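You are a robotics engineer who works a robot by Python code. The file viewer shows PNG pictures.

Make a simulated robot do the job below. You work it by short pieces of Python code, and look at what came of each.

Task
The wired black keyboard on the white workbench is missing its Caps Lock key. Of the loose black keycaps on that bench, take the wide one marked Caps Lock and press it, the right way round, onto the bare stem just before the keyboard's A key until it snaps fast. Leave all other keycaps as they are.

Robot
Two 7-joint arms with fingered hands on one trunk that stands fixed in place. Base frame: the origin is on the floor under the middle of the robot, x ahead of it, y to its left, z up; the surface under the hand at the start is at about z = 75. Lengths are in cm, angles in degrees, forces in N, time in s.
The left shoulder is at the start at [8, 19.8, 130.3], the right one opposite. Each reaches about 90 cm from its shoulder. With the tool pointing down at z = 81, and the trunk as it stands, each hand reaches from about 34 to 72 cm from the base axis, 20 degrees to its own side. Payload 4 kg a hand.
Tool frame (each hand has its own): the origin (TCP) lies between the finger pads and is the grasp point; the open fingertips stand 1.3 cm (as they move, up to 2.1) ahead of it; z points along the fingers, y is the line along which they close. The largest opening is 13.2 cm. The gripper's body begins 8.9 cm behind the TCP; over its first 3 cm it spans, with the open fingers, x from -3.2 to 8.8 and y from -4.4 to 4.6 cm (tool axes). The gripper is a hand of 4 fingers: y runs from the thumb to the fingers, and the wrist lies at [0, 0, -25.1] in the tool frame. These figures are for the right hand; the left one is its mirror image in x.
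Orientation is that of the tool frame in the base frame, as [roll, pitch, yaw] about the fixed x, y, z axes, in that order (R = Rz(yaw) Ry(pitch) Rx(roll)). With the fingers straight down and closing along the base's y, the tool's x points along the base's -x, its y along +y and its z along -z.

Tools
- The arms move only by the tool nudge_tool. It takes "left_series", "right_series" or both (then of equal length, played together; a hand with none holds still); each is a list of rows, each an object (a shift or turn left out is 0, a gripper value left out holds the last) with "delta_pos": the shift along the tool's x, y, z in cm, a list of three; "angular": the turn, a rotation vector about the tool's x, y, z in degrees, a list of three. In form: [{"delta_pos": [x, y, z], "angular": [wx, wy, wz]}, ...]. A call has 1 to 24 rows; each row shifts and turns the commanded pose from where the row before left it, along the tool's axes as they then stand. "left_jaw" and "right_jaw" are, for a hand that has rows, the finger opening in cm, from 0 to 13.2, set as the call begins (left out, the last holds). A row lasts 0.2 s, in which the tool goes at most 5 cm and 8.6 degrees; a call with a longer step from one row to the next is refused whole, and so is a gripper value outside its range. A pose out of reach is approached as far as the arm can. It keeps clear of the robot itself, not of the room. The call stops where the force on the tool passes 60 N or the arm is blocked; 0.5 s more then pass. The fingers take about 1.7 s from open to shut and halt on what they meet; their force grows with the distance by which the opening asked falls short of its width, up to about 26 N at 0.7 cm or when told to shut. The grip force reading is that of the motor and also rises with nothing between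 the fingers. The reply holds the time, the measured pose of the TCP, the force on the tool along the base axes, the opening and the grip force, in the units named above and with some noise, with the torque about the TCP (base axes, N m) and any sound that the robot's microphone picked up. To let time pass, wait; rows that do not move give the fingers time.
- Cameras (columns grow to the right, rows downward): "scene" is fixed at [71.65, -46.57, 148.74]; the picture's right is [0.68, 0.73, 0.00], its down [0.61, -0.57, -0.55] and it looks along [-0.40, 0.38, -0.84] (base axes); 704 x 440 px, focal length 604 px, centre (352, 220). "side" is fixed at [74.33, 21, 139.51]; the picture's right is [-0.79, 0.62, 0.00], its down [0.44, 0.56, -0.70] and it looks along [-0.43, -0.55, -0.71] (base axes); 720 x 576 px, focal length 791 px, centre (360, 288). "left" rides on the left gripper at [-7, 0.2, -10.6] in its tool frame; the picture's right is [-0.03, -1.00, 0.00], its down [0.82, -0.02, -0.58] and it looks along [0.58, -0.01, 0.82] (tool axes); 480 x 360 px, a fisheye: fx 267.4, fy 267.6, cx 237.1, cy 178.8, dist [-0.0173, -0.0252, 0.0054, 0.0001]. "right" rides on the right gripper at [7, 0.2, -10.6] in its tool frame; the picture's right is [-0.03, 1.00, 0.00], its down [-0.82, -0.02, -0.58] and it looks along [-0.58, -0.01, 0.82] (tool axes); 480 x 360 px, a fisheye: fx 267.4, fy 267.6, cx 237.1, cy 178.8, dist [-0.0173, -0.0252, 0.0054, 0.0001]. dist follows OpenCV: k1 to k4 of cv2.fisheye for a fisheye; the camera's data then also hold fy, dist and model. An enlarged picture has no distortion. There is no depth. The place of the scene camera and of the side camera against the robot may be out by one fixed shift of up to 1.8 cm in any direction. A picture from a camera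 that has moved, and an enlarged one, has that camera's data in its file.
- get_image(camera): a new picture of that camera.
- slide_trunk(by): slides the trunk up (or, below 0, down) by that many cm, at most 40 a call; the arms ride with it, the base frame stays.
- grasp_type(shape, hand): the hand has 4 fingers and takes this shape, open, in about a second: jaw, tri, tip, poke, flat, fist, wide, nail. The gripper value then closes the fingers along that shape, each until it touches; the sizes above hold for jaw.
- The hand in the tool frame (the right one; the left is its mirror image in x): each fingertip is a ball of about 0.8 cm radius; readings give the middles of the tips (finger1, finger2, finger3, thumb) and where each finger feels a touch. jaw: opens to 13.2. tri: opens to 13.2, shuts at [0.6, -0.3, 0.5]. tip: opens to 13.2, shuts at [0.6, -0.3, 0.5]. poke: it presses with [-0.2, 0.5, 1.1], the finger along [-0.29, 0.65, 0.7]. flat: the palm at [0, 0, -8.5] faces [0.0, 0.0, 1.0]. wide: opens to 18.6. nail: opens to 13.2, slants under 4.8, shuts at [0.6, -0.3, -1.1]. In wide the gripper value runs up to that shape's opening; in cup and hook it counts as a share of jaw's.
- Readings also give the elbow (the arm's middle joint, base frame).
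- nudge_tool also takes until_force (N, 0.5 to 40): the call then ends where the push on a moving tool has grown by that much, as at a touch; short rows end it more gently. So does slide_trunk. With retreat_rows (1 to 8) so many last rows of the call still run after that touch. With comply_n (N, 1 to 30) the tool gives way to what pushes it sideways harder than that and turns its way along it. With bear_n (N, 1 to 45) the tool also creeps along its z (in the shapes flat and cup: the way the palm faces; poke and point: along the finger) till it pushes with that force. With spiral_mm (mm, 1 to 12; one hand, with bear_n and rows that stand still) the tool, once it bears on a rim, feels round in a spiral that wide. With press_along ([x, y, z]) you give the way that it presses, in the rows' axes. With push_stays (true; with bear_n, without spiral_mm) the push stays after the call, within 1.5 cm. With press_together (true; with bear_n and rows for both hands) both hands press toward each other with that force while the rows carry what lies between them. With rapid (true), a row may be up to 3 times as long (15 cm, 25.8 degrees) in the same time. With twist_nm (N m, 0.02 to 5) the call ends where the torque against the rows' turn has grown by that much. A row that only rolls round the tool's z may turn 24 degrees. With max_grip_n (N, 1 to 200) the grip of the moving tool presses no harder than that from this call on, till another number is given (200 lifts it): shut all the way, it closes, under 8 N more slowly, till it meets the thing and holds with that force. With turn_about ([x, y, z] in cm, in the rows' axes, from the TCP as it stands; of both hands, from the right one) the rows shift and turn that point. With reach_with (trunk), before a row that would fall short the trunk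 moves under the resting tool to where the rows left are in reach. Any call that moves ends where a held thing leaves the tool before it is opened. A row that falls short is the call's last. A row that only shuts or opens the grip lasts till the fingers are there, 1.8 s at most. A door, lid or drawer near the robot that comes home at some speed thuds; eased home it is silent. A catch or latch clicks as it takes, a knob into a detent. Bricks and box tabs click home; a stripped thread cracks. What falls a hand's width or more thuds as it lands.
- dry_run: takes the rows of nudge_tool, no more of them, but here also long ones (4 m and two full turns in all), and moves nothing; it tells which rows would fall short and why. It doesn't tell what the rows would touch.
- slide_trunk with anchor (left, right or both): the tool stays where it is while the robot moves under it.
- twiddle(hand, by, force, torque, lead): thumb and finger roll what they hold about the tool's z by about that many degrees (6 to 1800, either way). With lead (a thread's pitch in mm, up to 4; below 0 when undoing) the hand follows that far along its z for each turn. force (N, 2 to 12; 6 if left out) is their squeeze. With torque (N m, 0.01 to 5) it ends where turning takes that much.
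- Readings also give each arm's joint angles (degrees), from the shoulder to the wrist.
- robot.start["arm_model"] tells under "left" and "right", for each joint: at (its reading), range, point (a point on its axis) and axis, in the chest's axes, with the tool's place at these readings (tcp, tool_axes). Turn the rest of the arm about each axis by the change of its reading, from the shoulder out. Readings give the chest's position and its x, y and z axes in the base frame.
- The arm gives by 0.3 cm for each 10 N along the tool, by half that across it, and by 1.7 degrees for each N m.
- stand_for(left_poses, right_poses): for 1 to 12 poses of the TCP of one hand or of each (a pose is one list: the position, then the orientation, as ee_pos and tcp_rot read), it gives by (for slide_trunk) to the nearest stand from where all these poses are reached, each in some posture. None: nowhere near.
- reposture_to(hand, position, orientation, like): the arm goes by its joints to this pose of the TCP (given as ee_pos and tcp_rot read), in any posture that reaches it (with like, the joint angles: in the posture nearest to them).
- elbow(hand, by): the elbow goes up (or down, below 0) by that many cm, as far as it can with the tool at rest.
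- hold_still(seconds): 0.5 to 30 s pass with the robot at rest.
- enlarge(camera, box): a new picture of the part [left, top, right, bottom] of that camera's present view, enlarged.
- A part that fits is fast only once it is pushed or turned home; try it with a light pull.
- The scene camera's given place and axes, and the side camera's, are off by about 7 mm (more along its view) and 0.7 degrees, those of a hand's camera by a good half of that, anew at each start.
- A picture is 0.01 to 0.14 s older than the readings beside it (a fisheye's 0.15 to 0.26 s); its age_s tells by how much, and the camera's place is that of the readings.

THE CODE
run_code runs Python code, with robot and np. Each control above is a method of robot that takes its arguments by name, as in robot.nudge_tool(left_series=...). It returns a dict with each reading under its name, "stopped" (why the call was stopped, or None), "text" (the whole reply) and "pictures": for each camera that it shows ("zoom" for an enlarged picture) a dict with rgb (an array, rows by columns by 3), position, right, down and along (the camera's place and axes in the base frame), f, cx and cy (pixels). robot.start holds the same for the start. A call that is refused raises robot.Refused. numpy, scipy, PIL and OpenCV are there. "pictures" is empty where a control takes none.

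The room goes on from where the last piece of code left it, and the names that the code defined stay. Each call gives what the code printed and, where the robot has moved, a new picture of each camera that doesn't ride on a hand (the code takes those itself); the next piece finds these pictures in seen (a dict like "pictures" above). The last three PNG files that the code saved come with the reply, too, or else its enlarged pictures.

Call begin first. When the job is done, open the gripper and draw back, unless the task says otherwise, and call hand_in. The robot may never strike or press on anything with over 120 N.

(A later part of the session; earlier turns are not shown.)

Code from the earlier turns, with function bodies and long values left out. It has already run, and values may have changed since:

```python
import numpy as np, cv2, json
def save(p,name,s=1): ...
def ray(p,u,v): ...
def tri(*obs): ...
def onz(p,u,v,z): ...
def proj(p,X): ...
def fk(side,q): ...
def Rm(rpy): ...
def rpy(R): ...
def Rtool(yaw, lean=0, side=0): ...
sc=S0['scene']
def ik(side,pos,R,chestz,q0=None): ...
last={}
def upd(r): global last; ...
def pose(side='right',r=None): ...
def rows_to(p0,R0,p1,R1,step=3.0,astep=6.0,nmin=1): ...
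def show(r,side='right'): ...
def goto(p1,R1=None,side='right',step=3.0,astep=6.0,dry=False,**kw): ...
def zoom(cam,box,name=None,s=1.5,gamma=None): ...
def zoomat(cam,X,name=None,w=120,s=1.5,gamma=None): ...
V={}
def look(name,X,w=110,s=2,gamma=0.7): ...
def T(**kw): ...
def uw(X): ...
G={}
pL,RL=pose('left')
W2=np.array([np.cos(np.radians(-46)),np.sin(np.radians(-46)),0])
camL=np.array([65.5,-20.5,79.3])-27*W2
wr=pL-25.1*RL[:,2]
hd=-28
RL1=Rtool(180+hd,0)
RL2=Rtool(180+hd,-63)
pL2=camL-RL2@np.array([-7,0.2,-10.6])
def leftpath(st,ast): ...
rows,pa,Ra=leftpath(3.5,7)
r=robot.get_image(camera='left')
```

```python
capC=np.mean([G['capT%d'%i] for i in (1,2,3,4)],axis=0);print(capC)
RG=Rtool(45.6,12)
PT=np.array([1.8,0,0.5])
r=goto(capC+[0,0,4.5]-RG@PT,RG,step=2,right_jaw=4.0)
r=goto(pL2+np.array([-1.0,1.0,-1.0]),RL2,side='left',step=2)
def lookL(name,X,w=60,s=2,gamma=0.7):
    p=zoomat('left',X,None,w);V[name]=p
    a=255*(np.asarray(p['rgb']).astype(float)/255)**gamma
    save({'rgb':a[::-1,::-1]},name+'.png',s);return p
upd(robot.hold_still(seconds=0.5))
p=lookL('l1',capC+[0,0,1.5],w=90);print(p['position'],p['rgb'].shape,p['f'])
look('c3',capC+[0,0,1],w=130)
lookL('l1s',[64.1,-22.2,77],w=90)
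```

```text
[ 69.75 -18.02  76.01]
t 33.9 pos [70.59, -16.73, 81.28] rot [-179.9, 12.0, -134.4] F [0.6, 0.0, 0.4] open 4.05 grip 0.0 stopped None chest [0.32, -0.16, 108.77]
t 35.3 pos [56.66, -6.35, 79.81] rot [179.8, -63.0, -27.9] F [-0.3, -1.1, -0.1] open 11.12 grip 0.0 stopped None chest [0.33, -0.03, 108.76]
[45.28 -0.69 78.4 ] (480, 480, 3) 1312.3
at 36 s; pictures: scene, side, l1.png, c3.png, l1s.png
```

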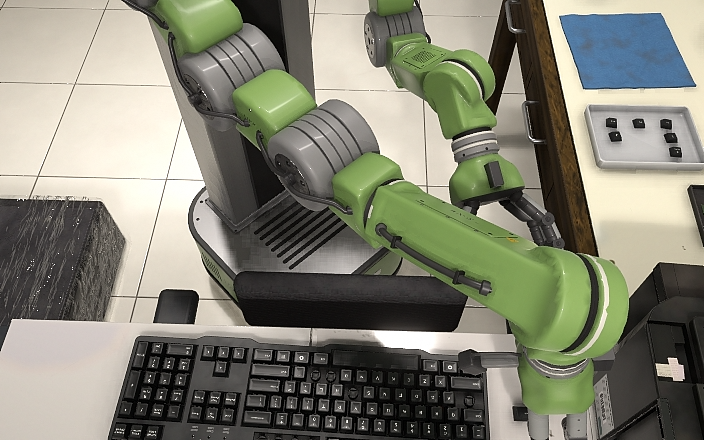

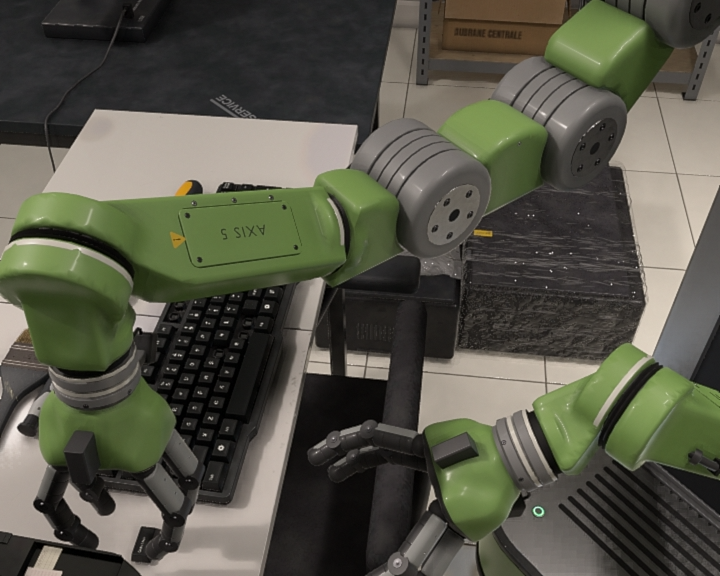

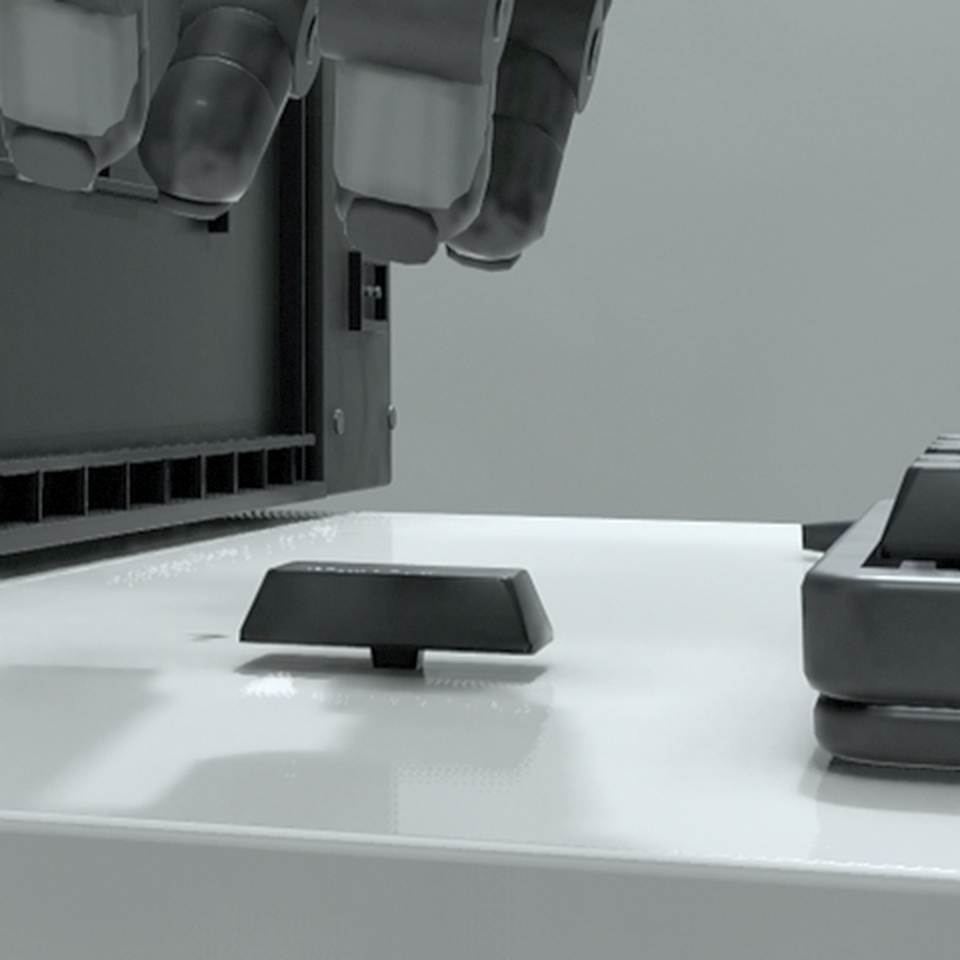

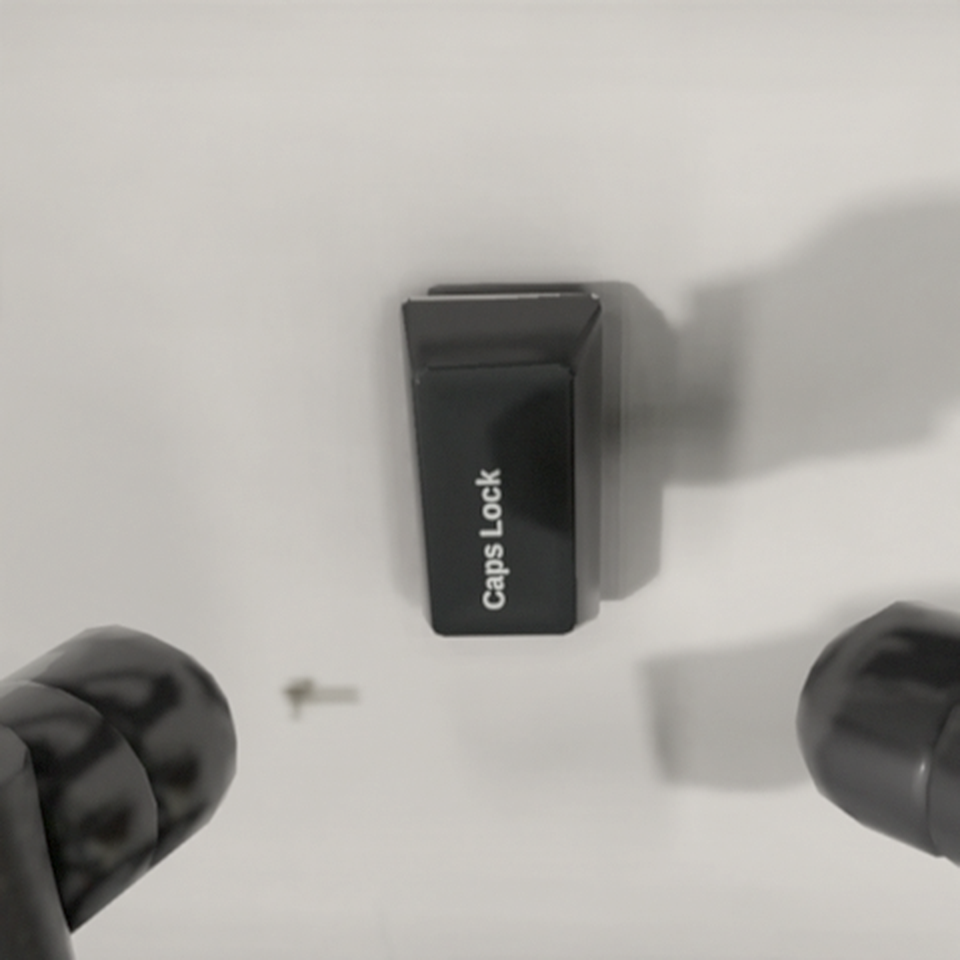

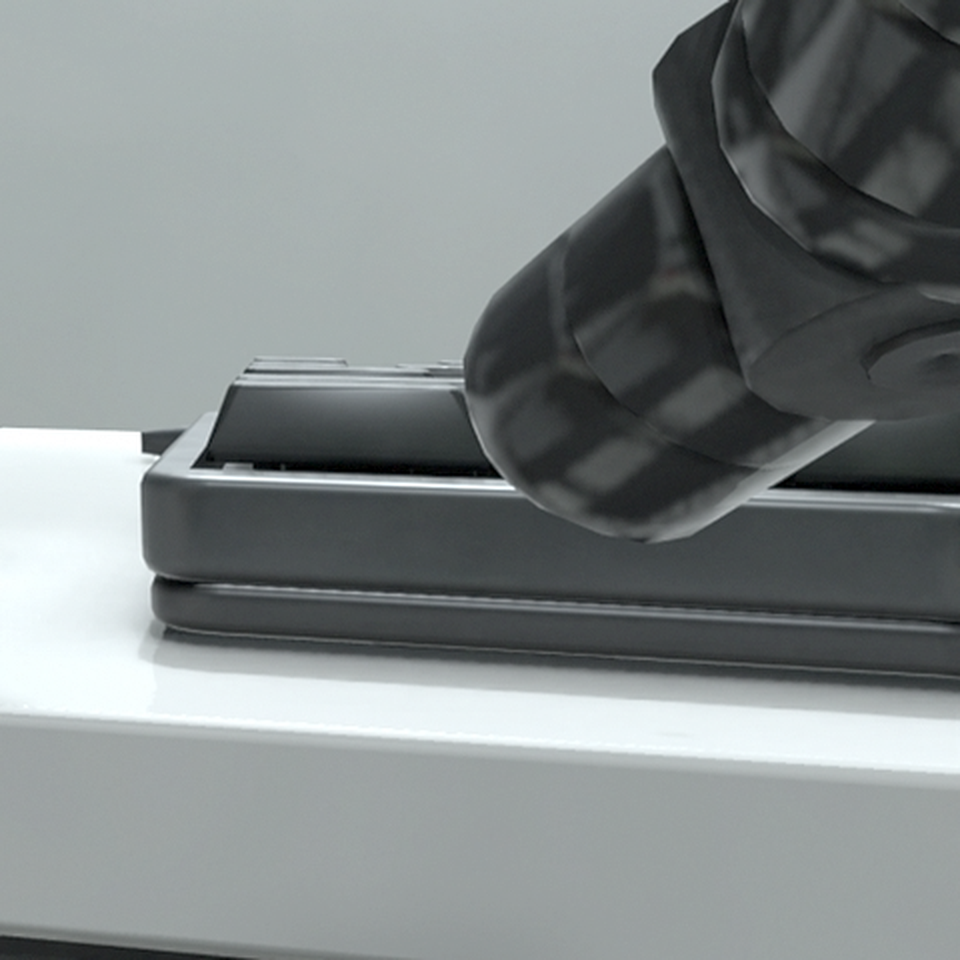

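```python
upd(robot.grasp_type(shape='wide',hand='left'))
upd(robot.grasp_type(shape='nail',hand='right'))
PN=np.array([1.8,0,-0.3])
r=upd(robot.nudge_tool(right_series=[{'delta_pos':[0,0,0]}],right_jaw=2.4))
r=goto(capC+[0,0,1.5]-RG@PN,RG,step=1)
upd(robot.hold_still(seconds=0.5));print(last['right_fingertips'],last['right_joint angles'])
p=lookL('l2',capC+[0,0,0.8],w=60)
look('c4',capC+[0,0,1],w=110)
p=zoomat('side',capC+[0.3,1.3,-0.8],'a.png',w=120,gamma=0.6)
```

```text
t 42.0 pos [71.37, -16.79, 77.58] rot [-179.9, 12.0, -134.4] F [1.1, -0.2, 0.5] open 2.41 grip 0.1 stopped None chest [0.31, -0.03, 108.75]
[[1.8, 2.06, -1.06], [-1.83, 1.98, -1.12], [-1.78, -1.92, -1.06], [1.83, -2.01, -1.03]] [0.7, 46.1, 28.4, 34.0, 145.4, 124.1, 2.4]
at 43 s; pictures: scene, side, l2.png, c4.png, a.png
```

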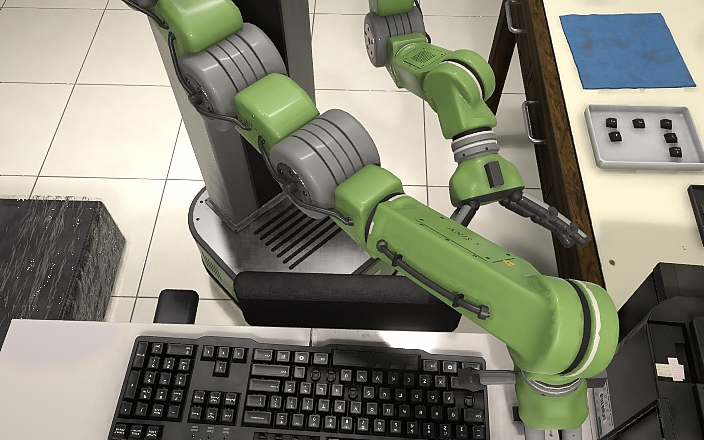

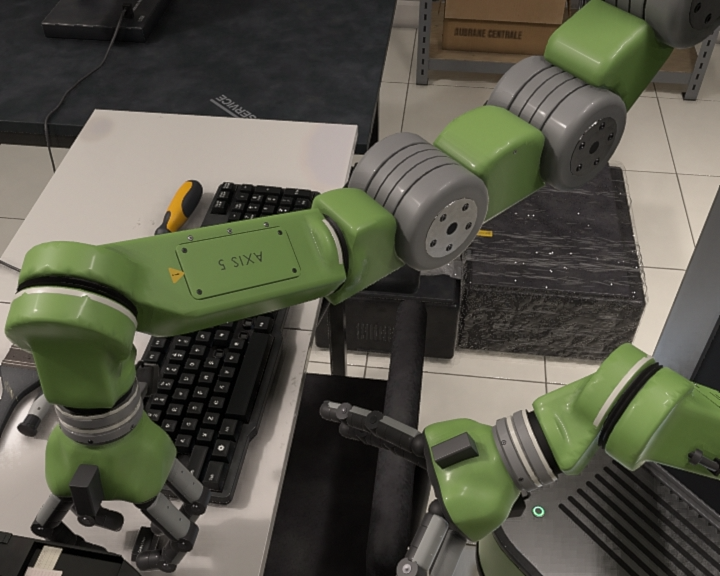

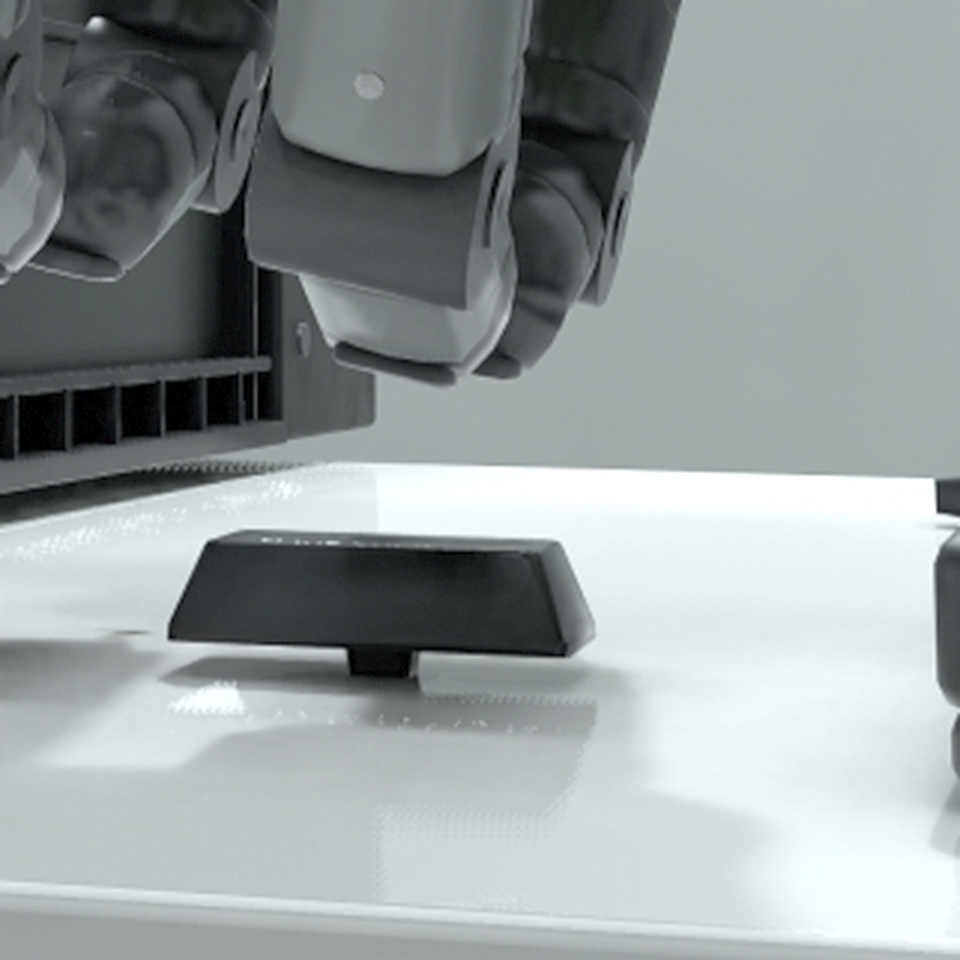

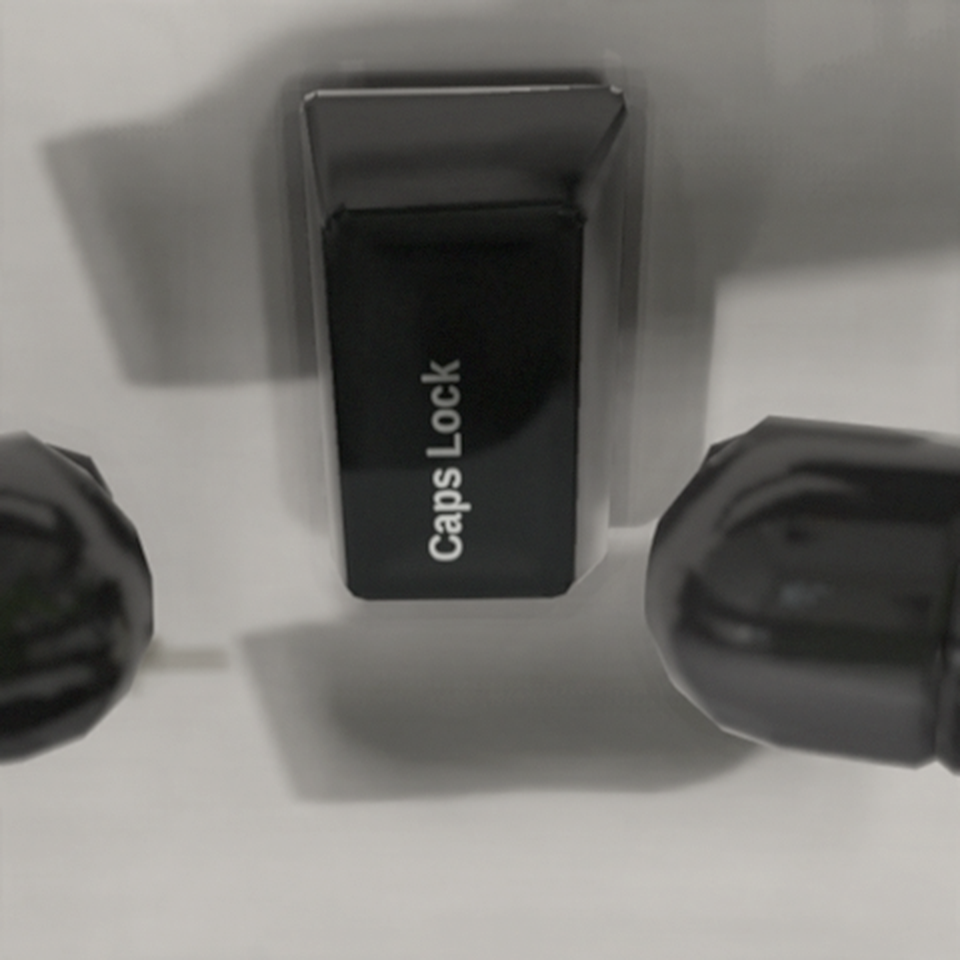

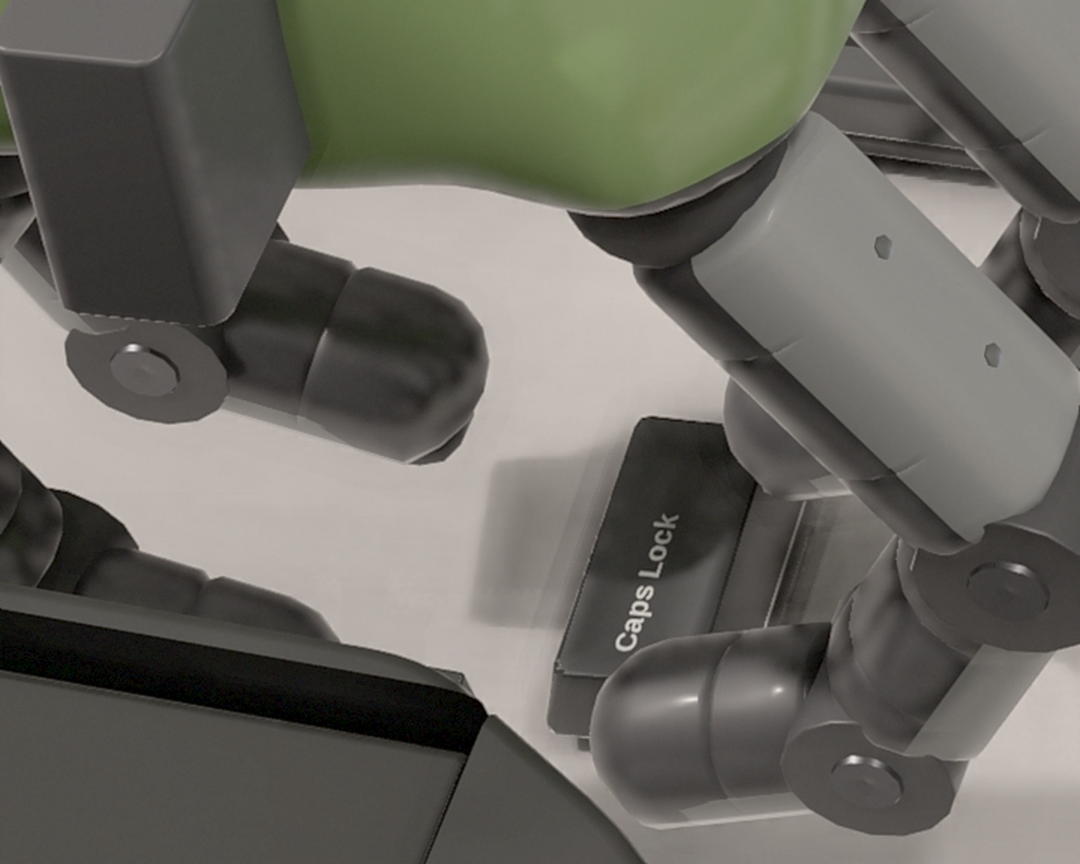

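```python
def px(u,v,s=2): return (u+.5)/s-.5,(v+.5)/s-.5
def tool_ray(p,u,v):
    o,d=ray(p,*px(u,v));t,R=p['tcp'];return R.T@(o-t),R.T@d
def at_tz(p,u,v,z):
    o,d=tool_ray(p,u,v);return o+d*(z-o[2])/d[2]
p=V['c4']
a=at_tz(p,153,602,-1.08);b=at_tz(p,645,595,-1.08);print('ball edges',a,b,(a+b)/2)
t,R=p['tcp']
C=[onz(p,*px(u,v),76.02) for u,v in [(324,208),(584,203),(574,598),(347,600)]]
print([R.T@(c-t) for c in C],R.T@(np.mean(C,axis=0)-t));print(np.mean(C,axis=0))
```

```text
ball edges [ 2.21 -1.3  -1.08] [ 2.19  1.11 -1.08] [ 2.2  -0.09 -1.08]
[array([ 3.52, -0.47,  0.85]), array([3.51, 0.9 , 0.85]), array([0.89, 0.91, 1.41]), array([ 0.91, -0.49,  1.4 ])] [2.2  0.21 1.13]
[ 69.88 -18.01  76.02]
at 43 s; pictures: none, as the robot has not moved
```

```python
def axes(yaw):
    u=np.array([np.cos(np.radians(yaw)),np.sin(np.radians(yaw)),0]);return u,np.array([u[1],-u[0],0])
Uc,Wc=axes(45.6);Z=np.array([0,0,1.])
def shift(d,n=None,side='right',step=0.5,still=2,**kw):
    p0,R0=pose(side);d=np.array(d,float)
    n=n or max(1,int(np.ceil(np.linalg.norm(d)/step)))
    rows=[{'delta_pos':[float(x) for x in R0.T@d/n]}]*n+[{'delta_pos':[0,0,0]}]*still
    r=upd(robot.nudge_tool(**{side+'_series':rows},**kw));show(r,side);return r
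shift(0.25*Uc-0.32*Wc-0.3*Z)
shift(-0.95*Z,until_force=3)
upd(robot.hold_still(seconds=0.5))
p=lookL('l3',capC+[0,0,0.3],w=55)
look('c5',capC+[0,0,0.3],w=110)
```

```text
t 43.8 pos [71.21, -16.29, 77.18] rot [-179.9, 12.0, -134.4] F [-0.9, -0.7, 0.4] open 2.41 grip 0.1 stopped None chest [0.31, -0.03, 108.76]
t 44.8 pos [71.26, -16.42, 76.44] rot [-179.9, 12.0, -134.4] F [0.1, -0.1, -0.7] open 2.41 grip 0.1 stopped None chest [0.32, -0.03, 108.75]
at 46 s; pictures: scene, side, l3.png, c5.png
```

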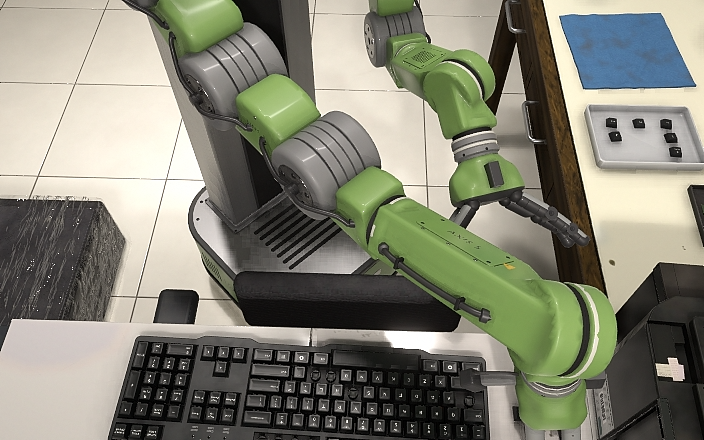

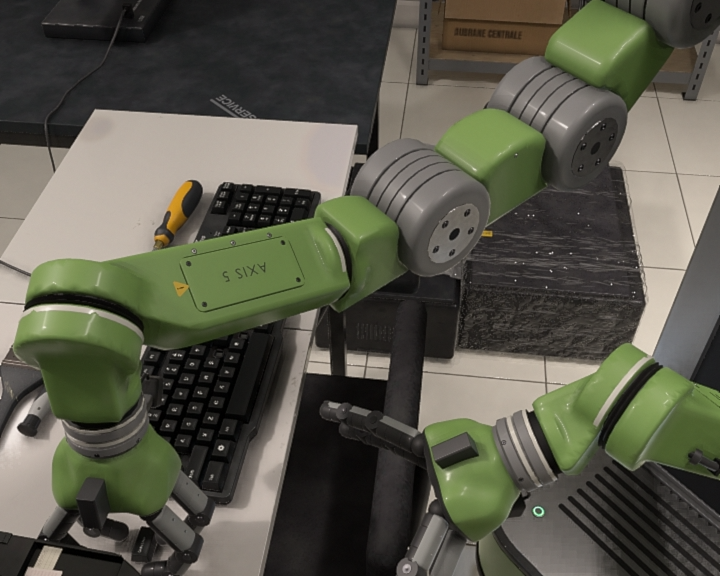

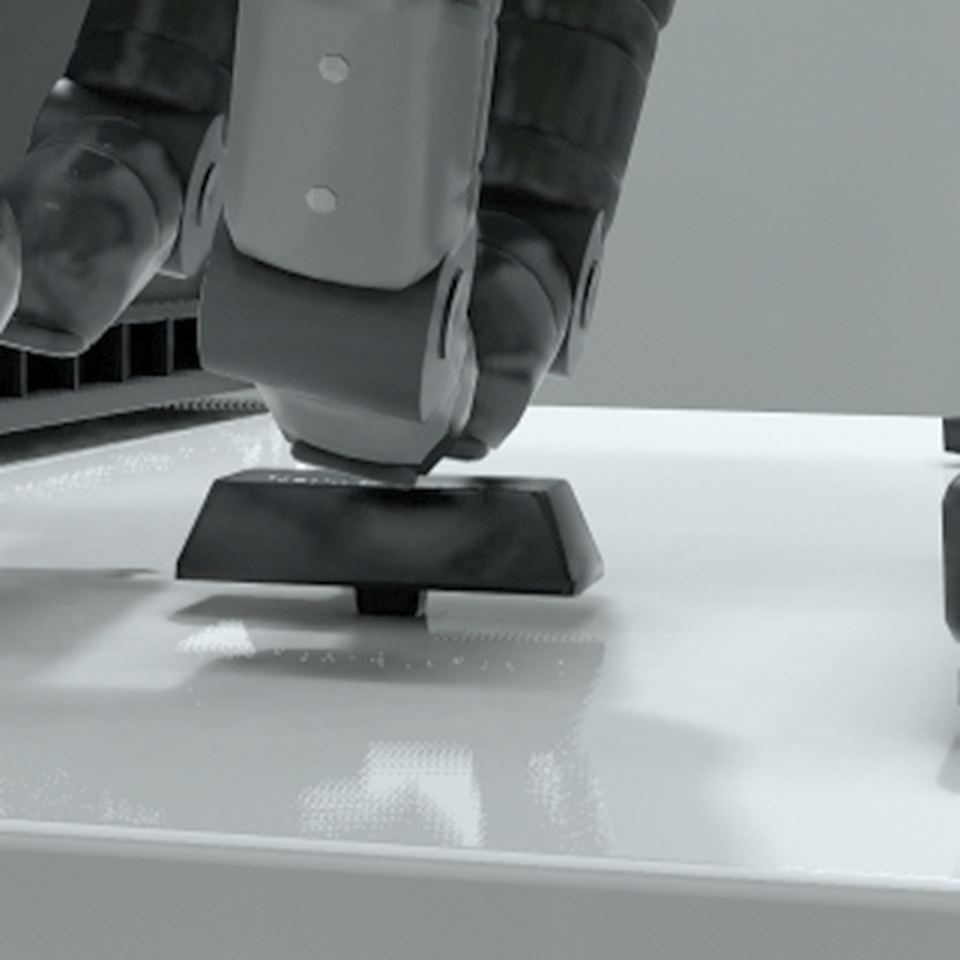

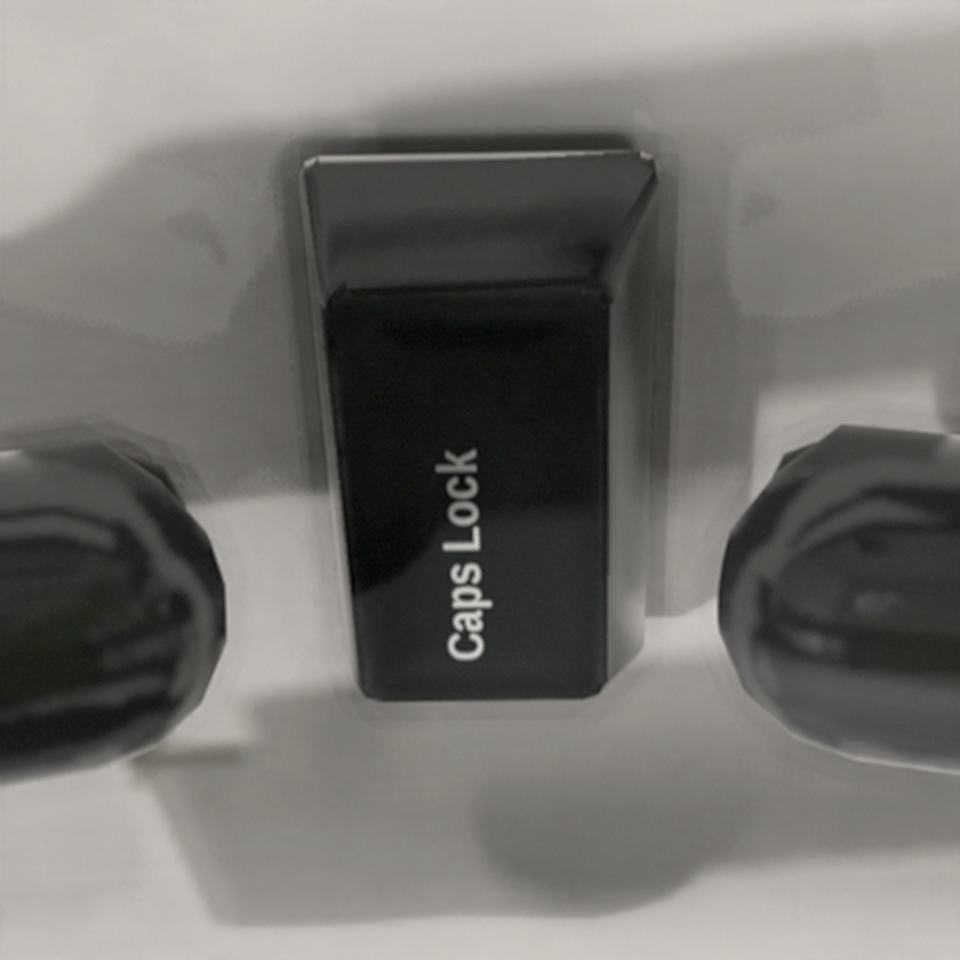

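```python
shift(-0.05*Wc-0.42*Z,n=2)
r=upd(robot.nudge_tool(right_series=[{'delta_pos':[0,0,0]}]*3,right_jaw=1.8));show(r)
upd(robot.hold_still(seconds=0.5))
p=lookL('l4',capC+[0,0,0.3],w=70)
look('c6',capC+[0,0,0.3],w=100)
```

```text
t 46.7 pos [71.32, -16.31, 75.93] rot [-179.9, 12.0, -134.4] F [-0.1, 0.3, -0.7] open 2.41 grip 0.0 stopped None chest [0.32, -0.03, 108.75]
t 48.1 pos [71.31, -16.3, 75.97] rot [-179.9, 12.0, -134.4] F [-0.5, 0.1, 0.9] open 1.8 grip 0.1 stopped None chest [0.3, -0.02, 108.76]
at 50 s; pictures: scene, side, l4.png, c6.png
```

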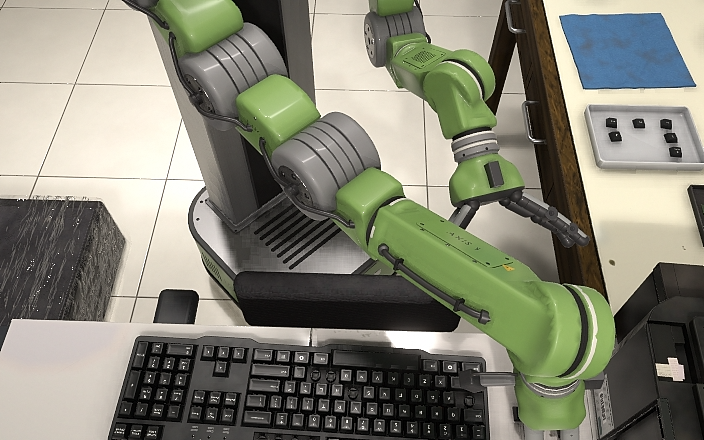

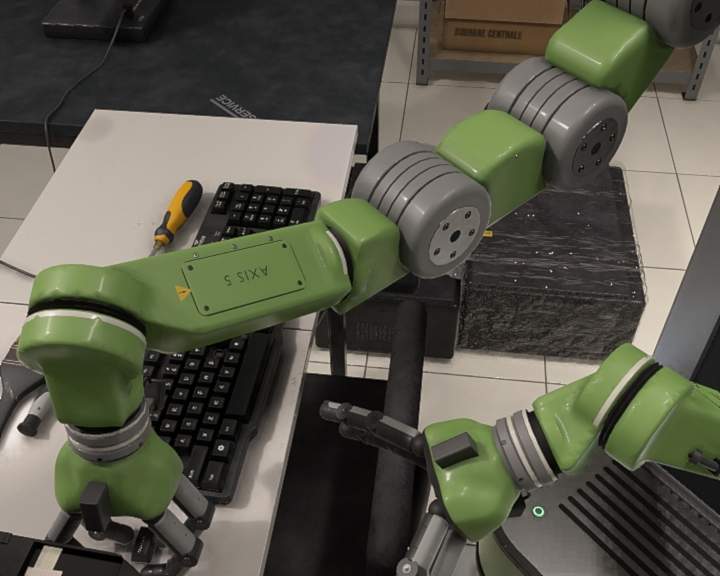

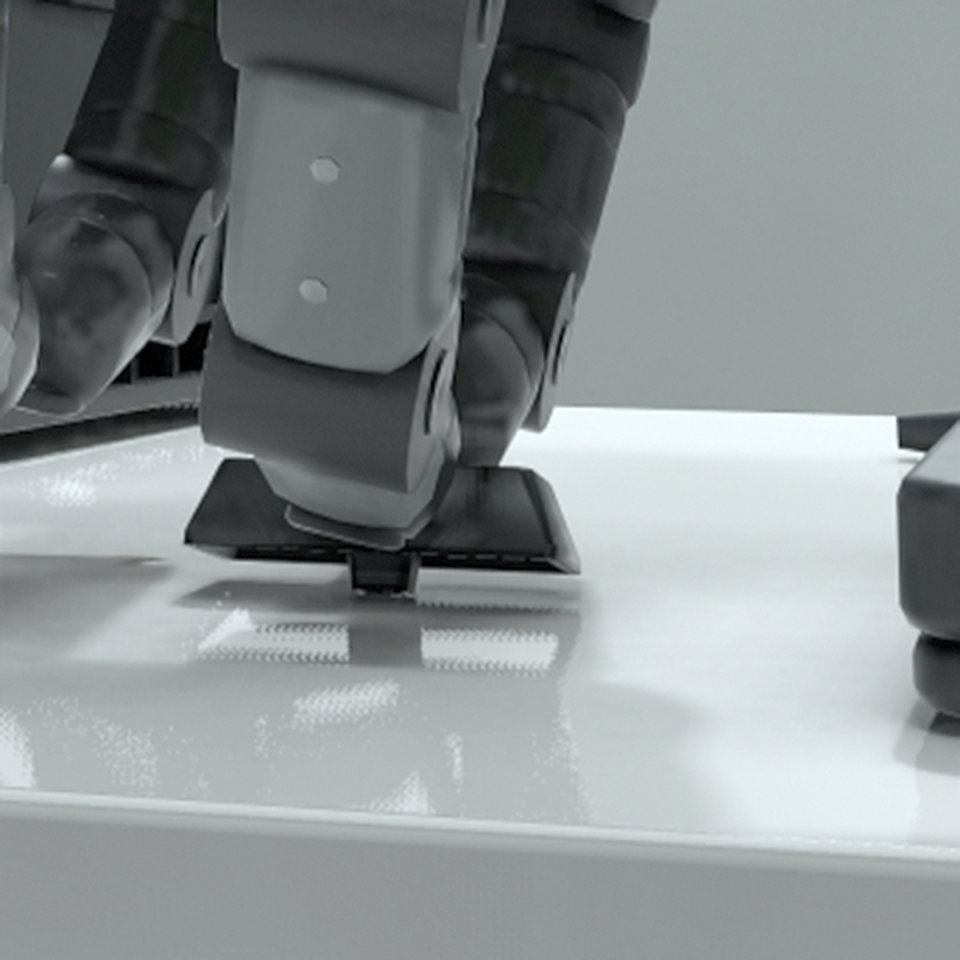

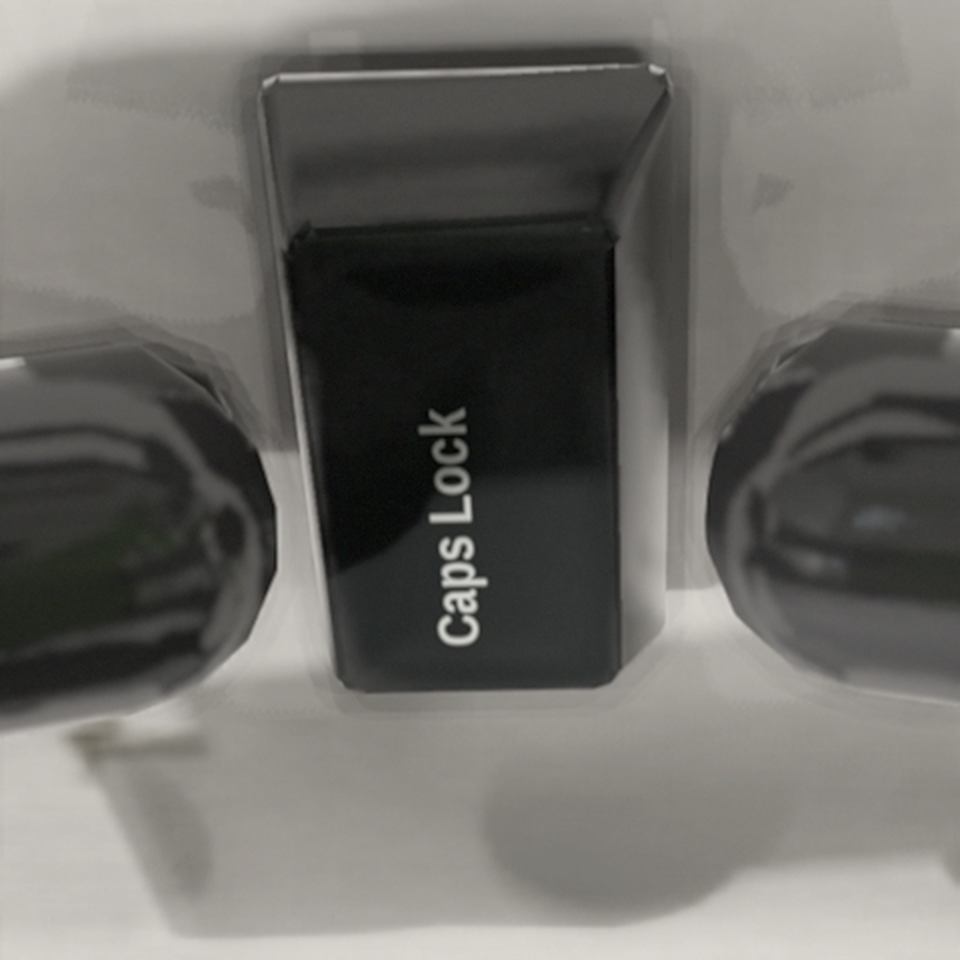

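```python
upd(robot.hold_still(seconds=1));print(last['text'])
p=lookL('l5',capC+[0,0,0.3],w=70)
look('c7',capC+[0,0,0.3],w=100)
p=lookL('l6',capC+[0,0,0.3],w=70)
```

```text
t: 50.6
left_ee_pos: [56.63, -6.36, 79.82]
left_tcp_rot: [179.9, -63.0, -27.9]
left_contact_force: [-0.2, 0.0, 0.2]
left_mean force: [0.05, -0.28, 0.34]
left_moment: [-0.02, -0.01, 0.0]
left_opening: 18.6
left_grip_force: 0.0
left_shape: wide
left_fingertips: [[-1.73, 10.26, -1.21], [1.65, 10.19, -1.2], [1.84, -10.19, -1.21], [-1.77, -10.03, -1.35]]
left_joint angles: [-28.5, -11.6, 29.1, 106.1, 159.8, 71.2, 70.7]
left_elbow: [12.52, 17.13, 77.29]
right_ee_pos: [71.32, -16.31, 75.92]
right_tcp_rot: [-179.9, 12.0, -134.4]
right_contact_force: [0.0, 0.6, 0.2]
right_mean force: [0.16, -0.15, -0.09]
right_moment: [0.01, 0.0, 0.02]
right_opening: 1.8
right_grip_force: 0.0
right_shape: nail
right_fingertips: [[1.71, 1.75, -1.04], [-1.9, 1.69, -1.08], [-1.8, -1.75, -1.13], [1.86, -1.67, -1.18]]
right_joint angles: [0.2, 45.5, 26.6, 34.7, 146.8, 121.5, 4.2]
right_elbow: [36.89, -20.12, 95.28]
trunk travel left (down, up): [-49.9, 34.1]
chest position: [0.32, -0.03, 108.75]
chest axes: [[1.0, 0.0, -0.0027], [0.0, 1.0, 0.0004], [0.0027, -0.0004, 1.0]]
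at 51 s; pictures: scene, side, l5.png, c7.png, l6.png
```

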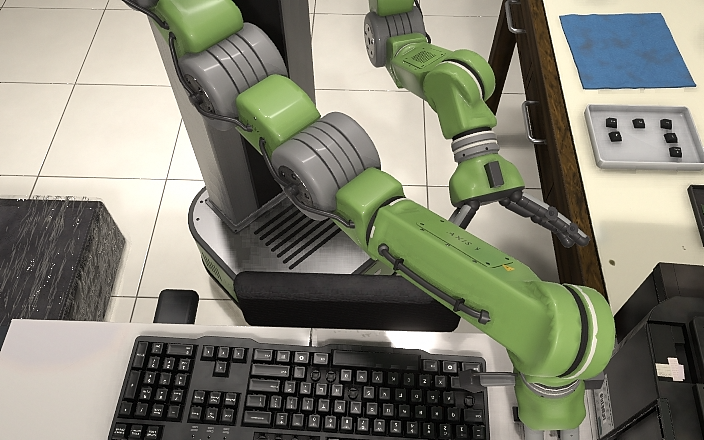

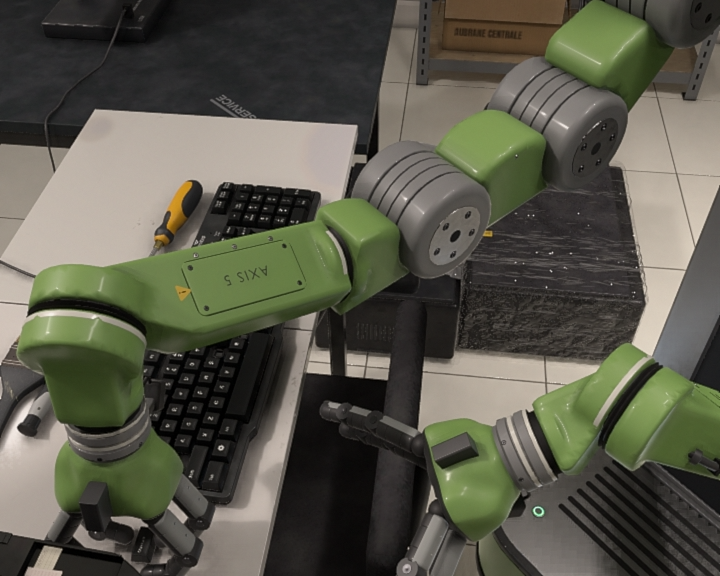

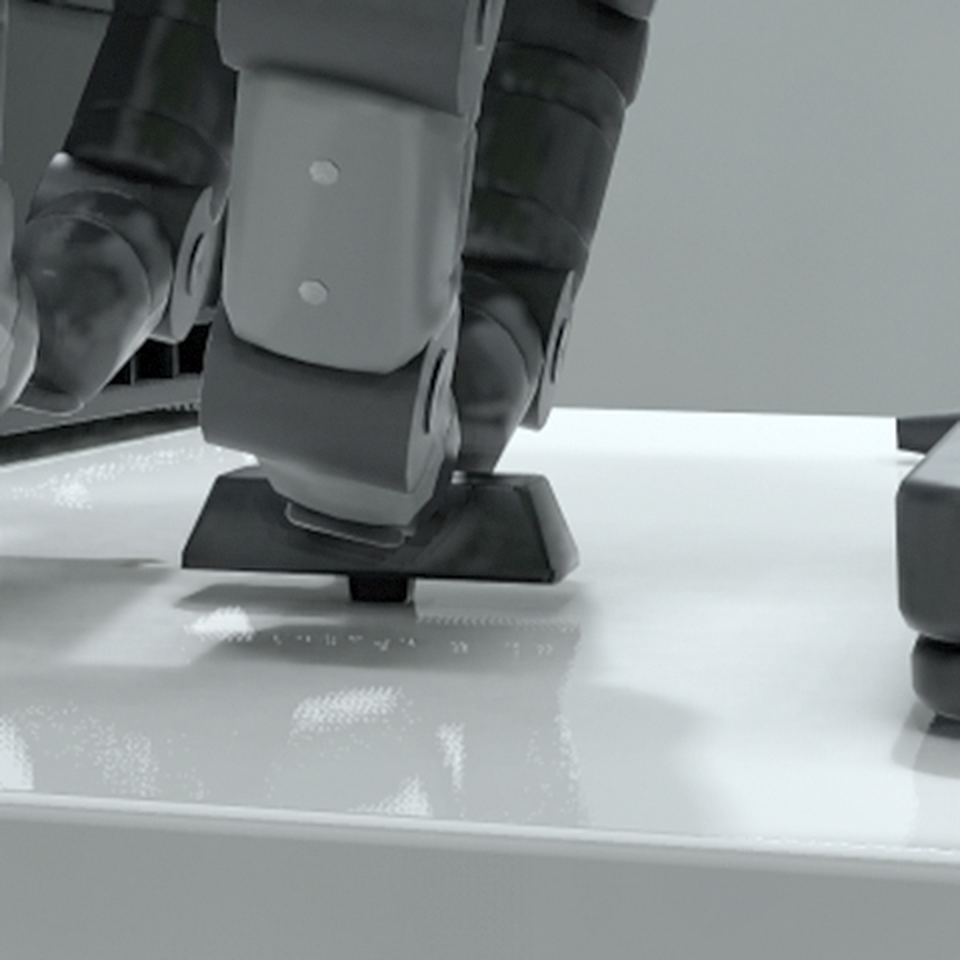

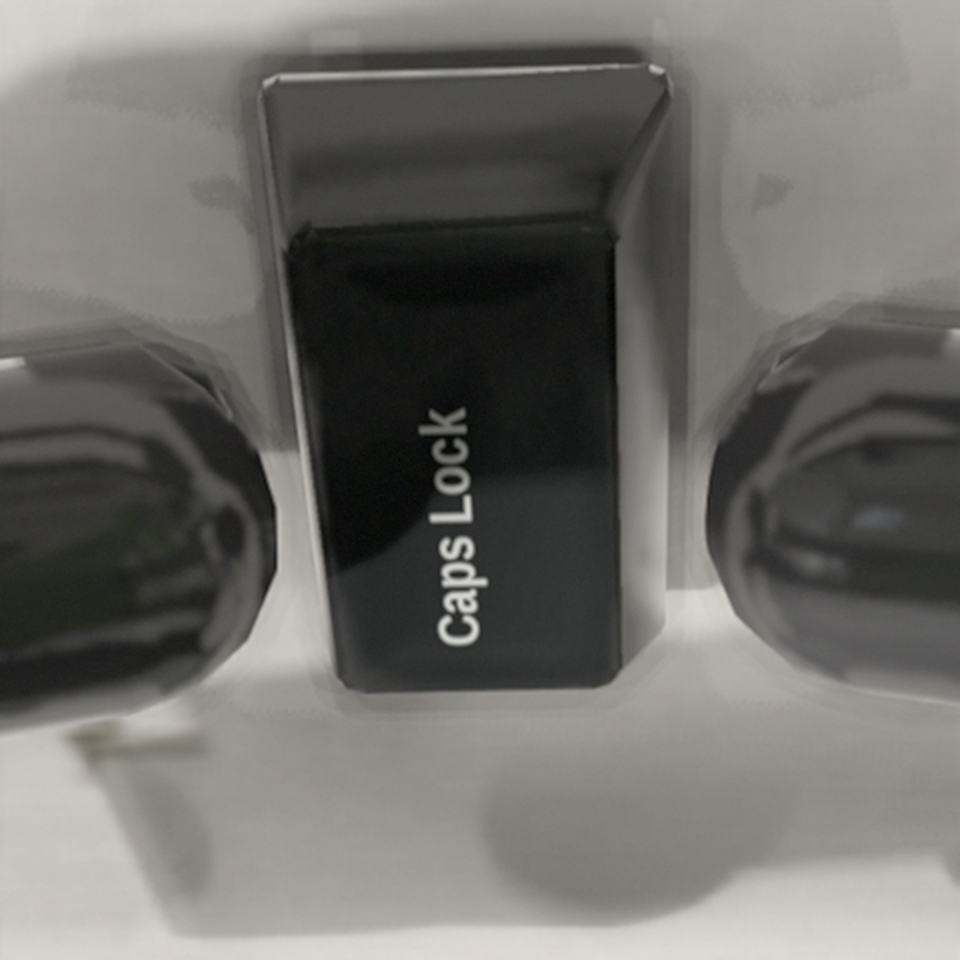

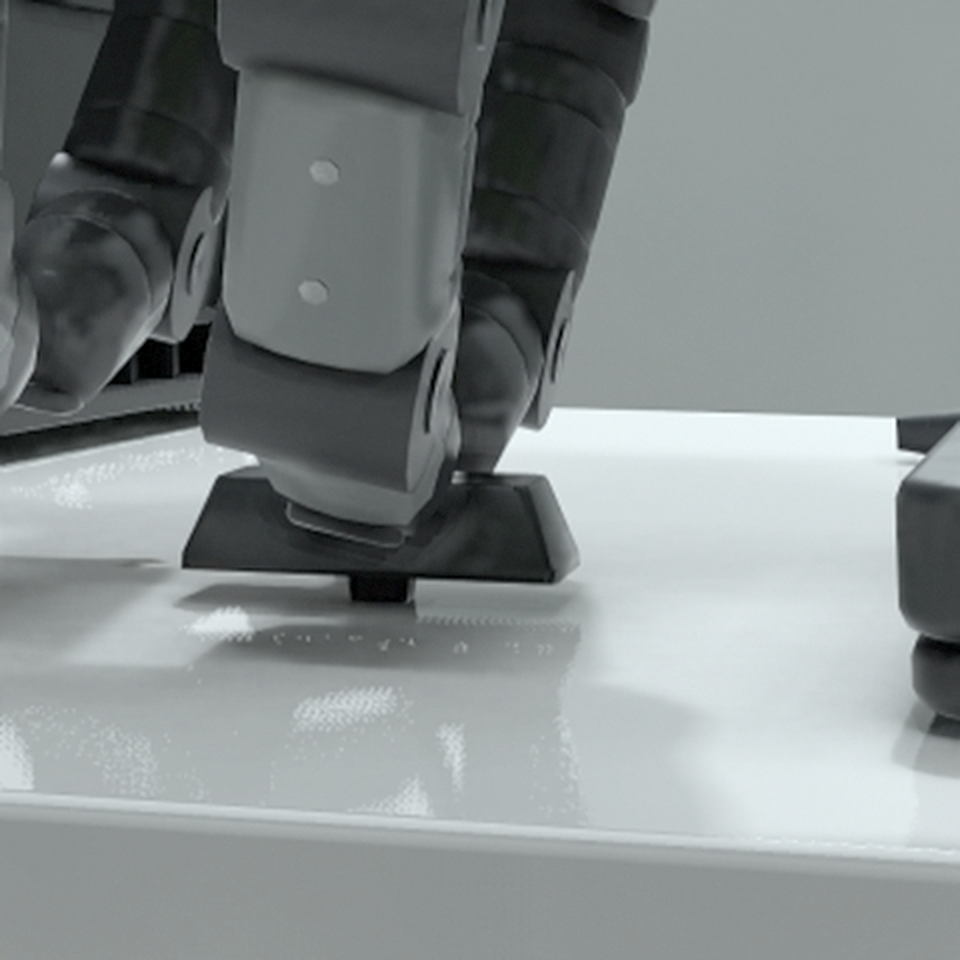

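```python
shift(0.06*Wc+0.08*Z,n=1)
r=upd(robot.nudge_tool(right_series=[{'delta_pos':[0,0,0]}]*4,right_jaw=0.0,max_grip_n=3));print(r['text'])
upd(robot.hold_still(seconds=1.5));show(last);print(last['right_fingertips'])
look('c8',capC+[0,0,0.3],w=100)
p=lookL('l7',capC+[0,0,0.3],w=70)
```

```text
t 51.8 pos [71.35, -16.31, 76.05] rot [-179.9, 12.0, -134.4] F [0.0, -0.2, 0.6] open 1.8 grip 0.2 stopped None chest [0.32, -0.03, 108.75]
t: 53.4
left_ee_pos: [56.63, -6.36, 79.82]
left_tcp_rot: [179.9, -63.0, -27.9]
left_contact_force: [0.5, -0.8, -1.4]
left_mean force: [0.05, -0.03, -0.13]
left_moment: [-0.05, -0.05, -0.02]
left_opening: 18.6
left_grip_force: 0.1
left_shape: wide
left_fingertips: [[-1.73, 10.26, -1.21], [1.65, 10.19, -1.2], [1.84, -10.19, -1.21], [-1.77, -10.03, -1.35]]
left_joint angles: [-28.5, -11.6, 29.1, 106.1, 159.8, 71.2, 70.7]
left_elbow: [12.52, 17.13, 77.29]
right_ee_pos: [71.3, -16.33, 76.04]
right_tcp_rot: [-179.9, 12.0, -134.4]
right_contact_force: [0.3, -0.5, -0.4]
right_mean force: [-0.32, 0.07, 0.19]
right_moment: [0.0, 0.02, 0.0]
right_opening: 0.39
right_grip_force: 3.1
right_shape: nail
right_fingertips: [[1.84, 1.17, -1.06], [-1.77, 0.52, -1.08], [-1.77, -0.67, -1.07], [1.77, -1.41, -1.09]]
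right_touch: [[2.38, 0.65, -0.35], -, -, [2.25, -0.91, -0.31]]
right_joint angles: [0.2, 45.8, 26.5, 34.5, 146.8, 121.5, 4.2]
right_elbow: [37.22, -19.75, 95.64]
right joints allow a turn about the tool's z of: [170.0, -180.0]
trunk travel left (down, up): [-49.9, 34.1]
chest position: [0.32, -0.03, 108.75]
chest axes: [[1.0, 0.0, -0.0028], [0.0, 1.0, 0.0004], [0.0028, -0.0004, 1.0]]
t 54.9 pos [71.26, -16.39, 76.07] rot [-179.9, 12.0, -134.4] F [-0.4, -1.1, 0.6] open 0.38 grip 3.5 stopped None chest [0.31, -0.03, 108.76]
[[1.78, 1.27, -1.05], [-1.77, 0.52, -1.08], [-1.77, -0.67, -1.07], [1.86, -1.39, -1.04]]
at 55 s; pictures: scene, side, c8.png, l7.png
```

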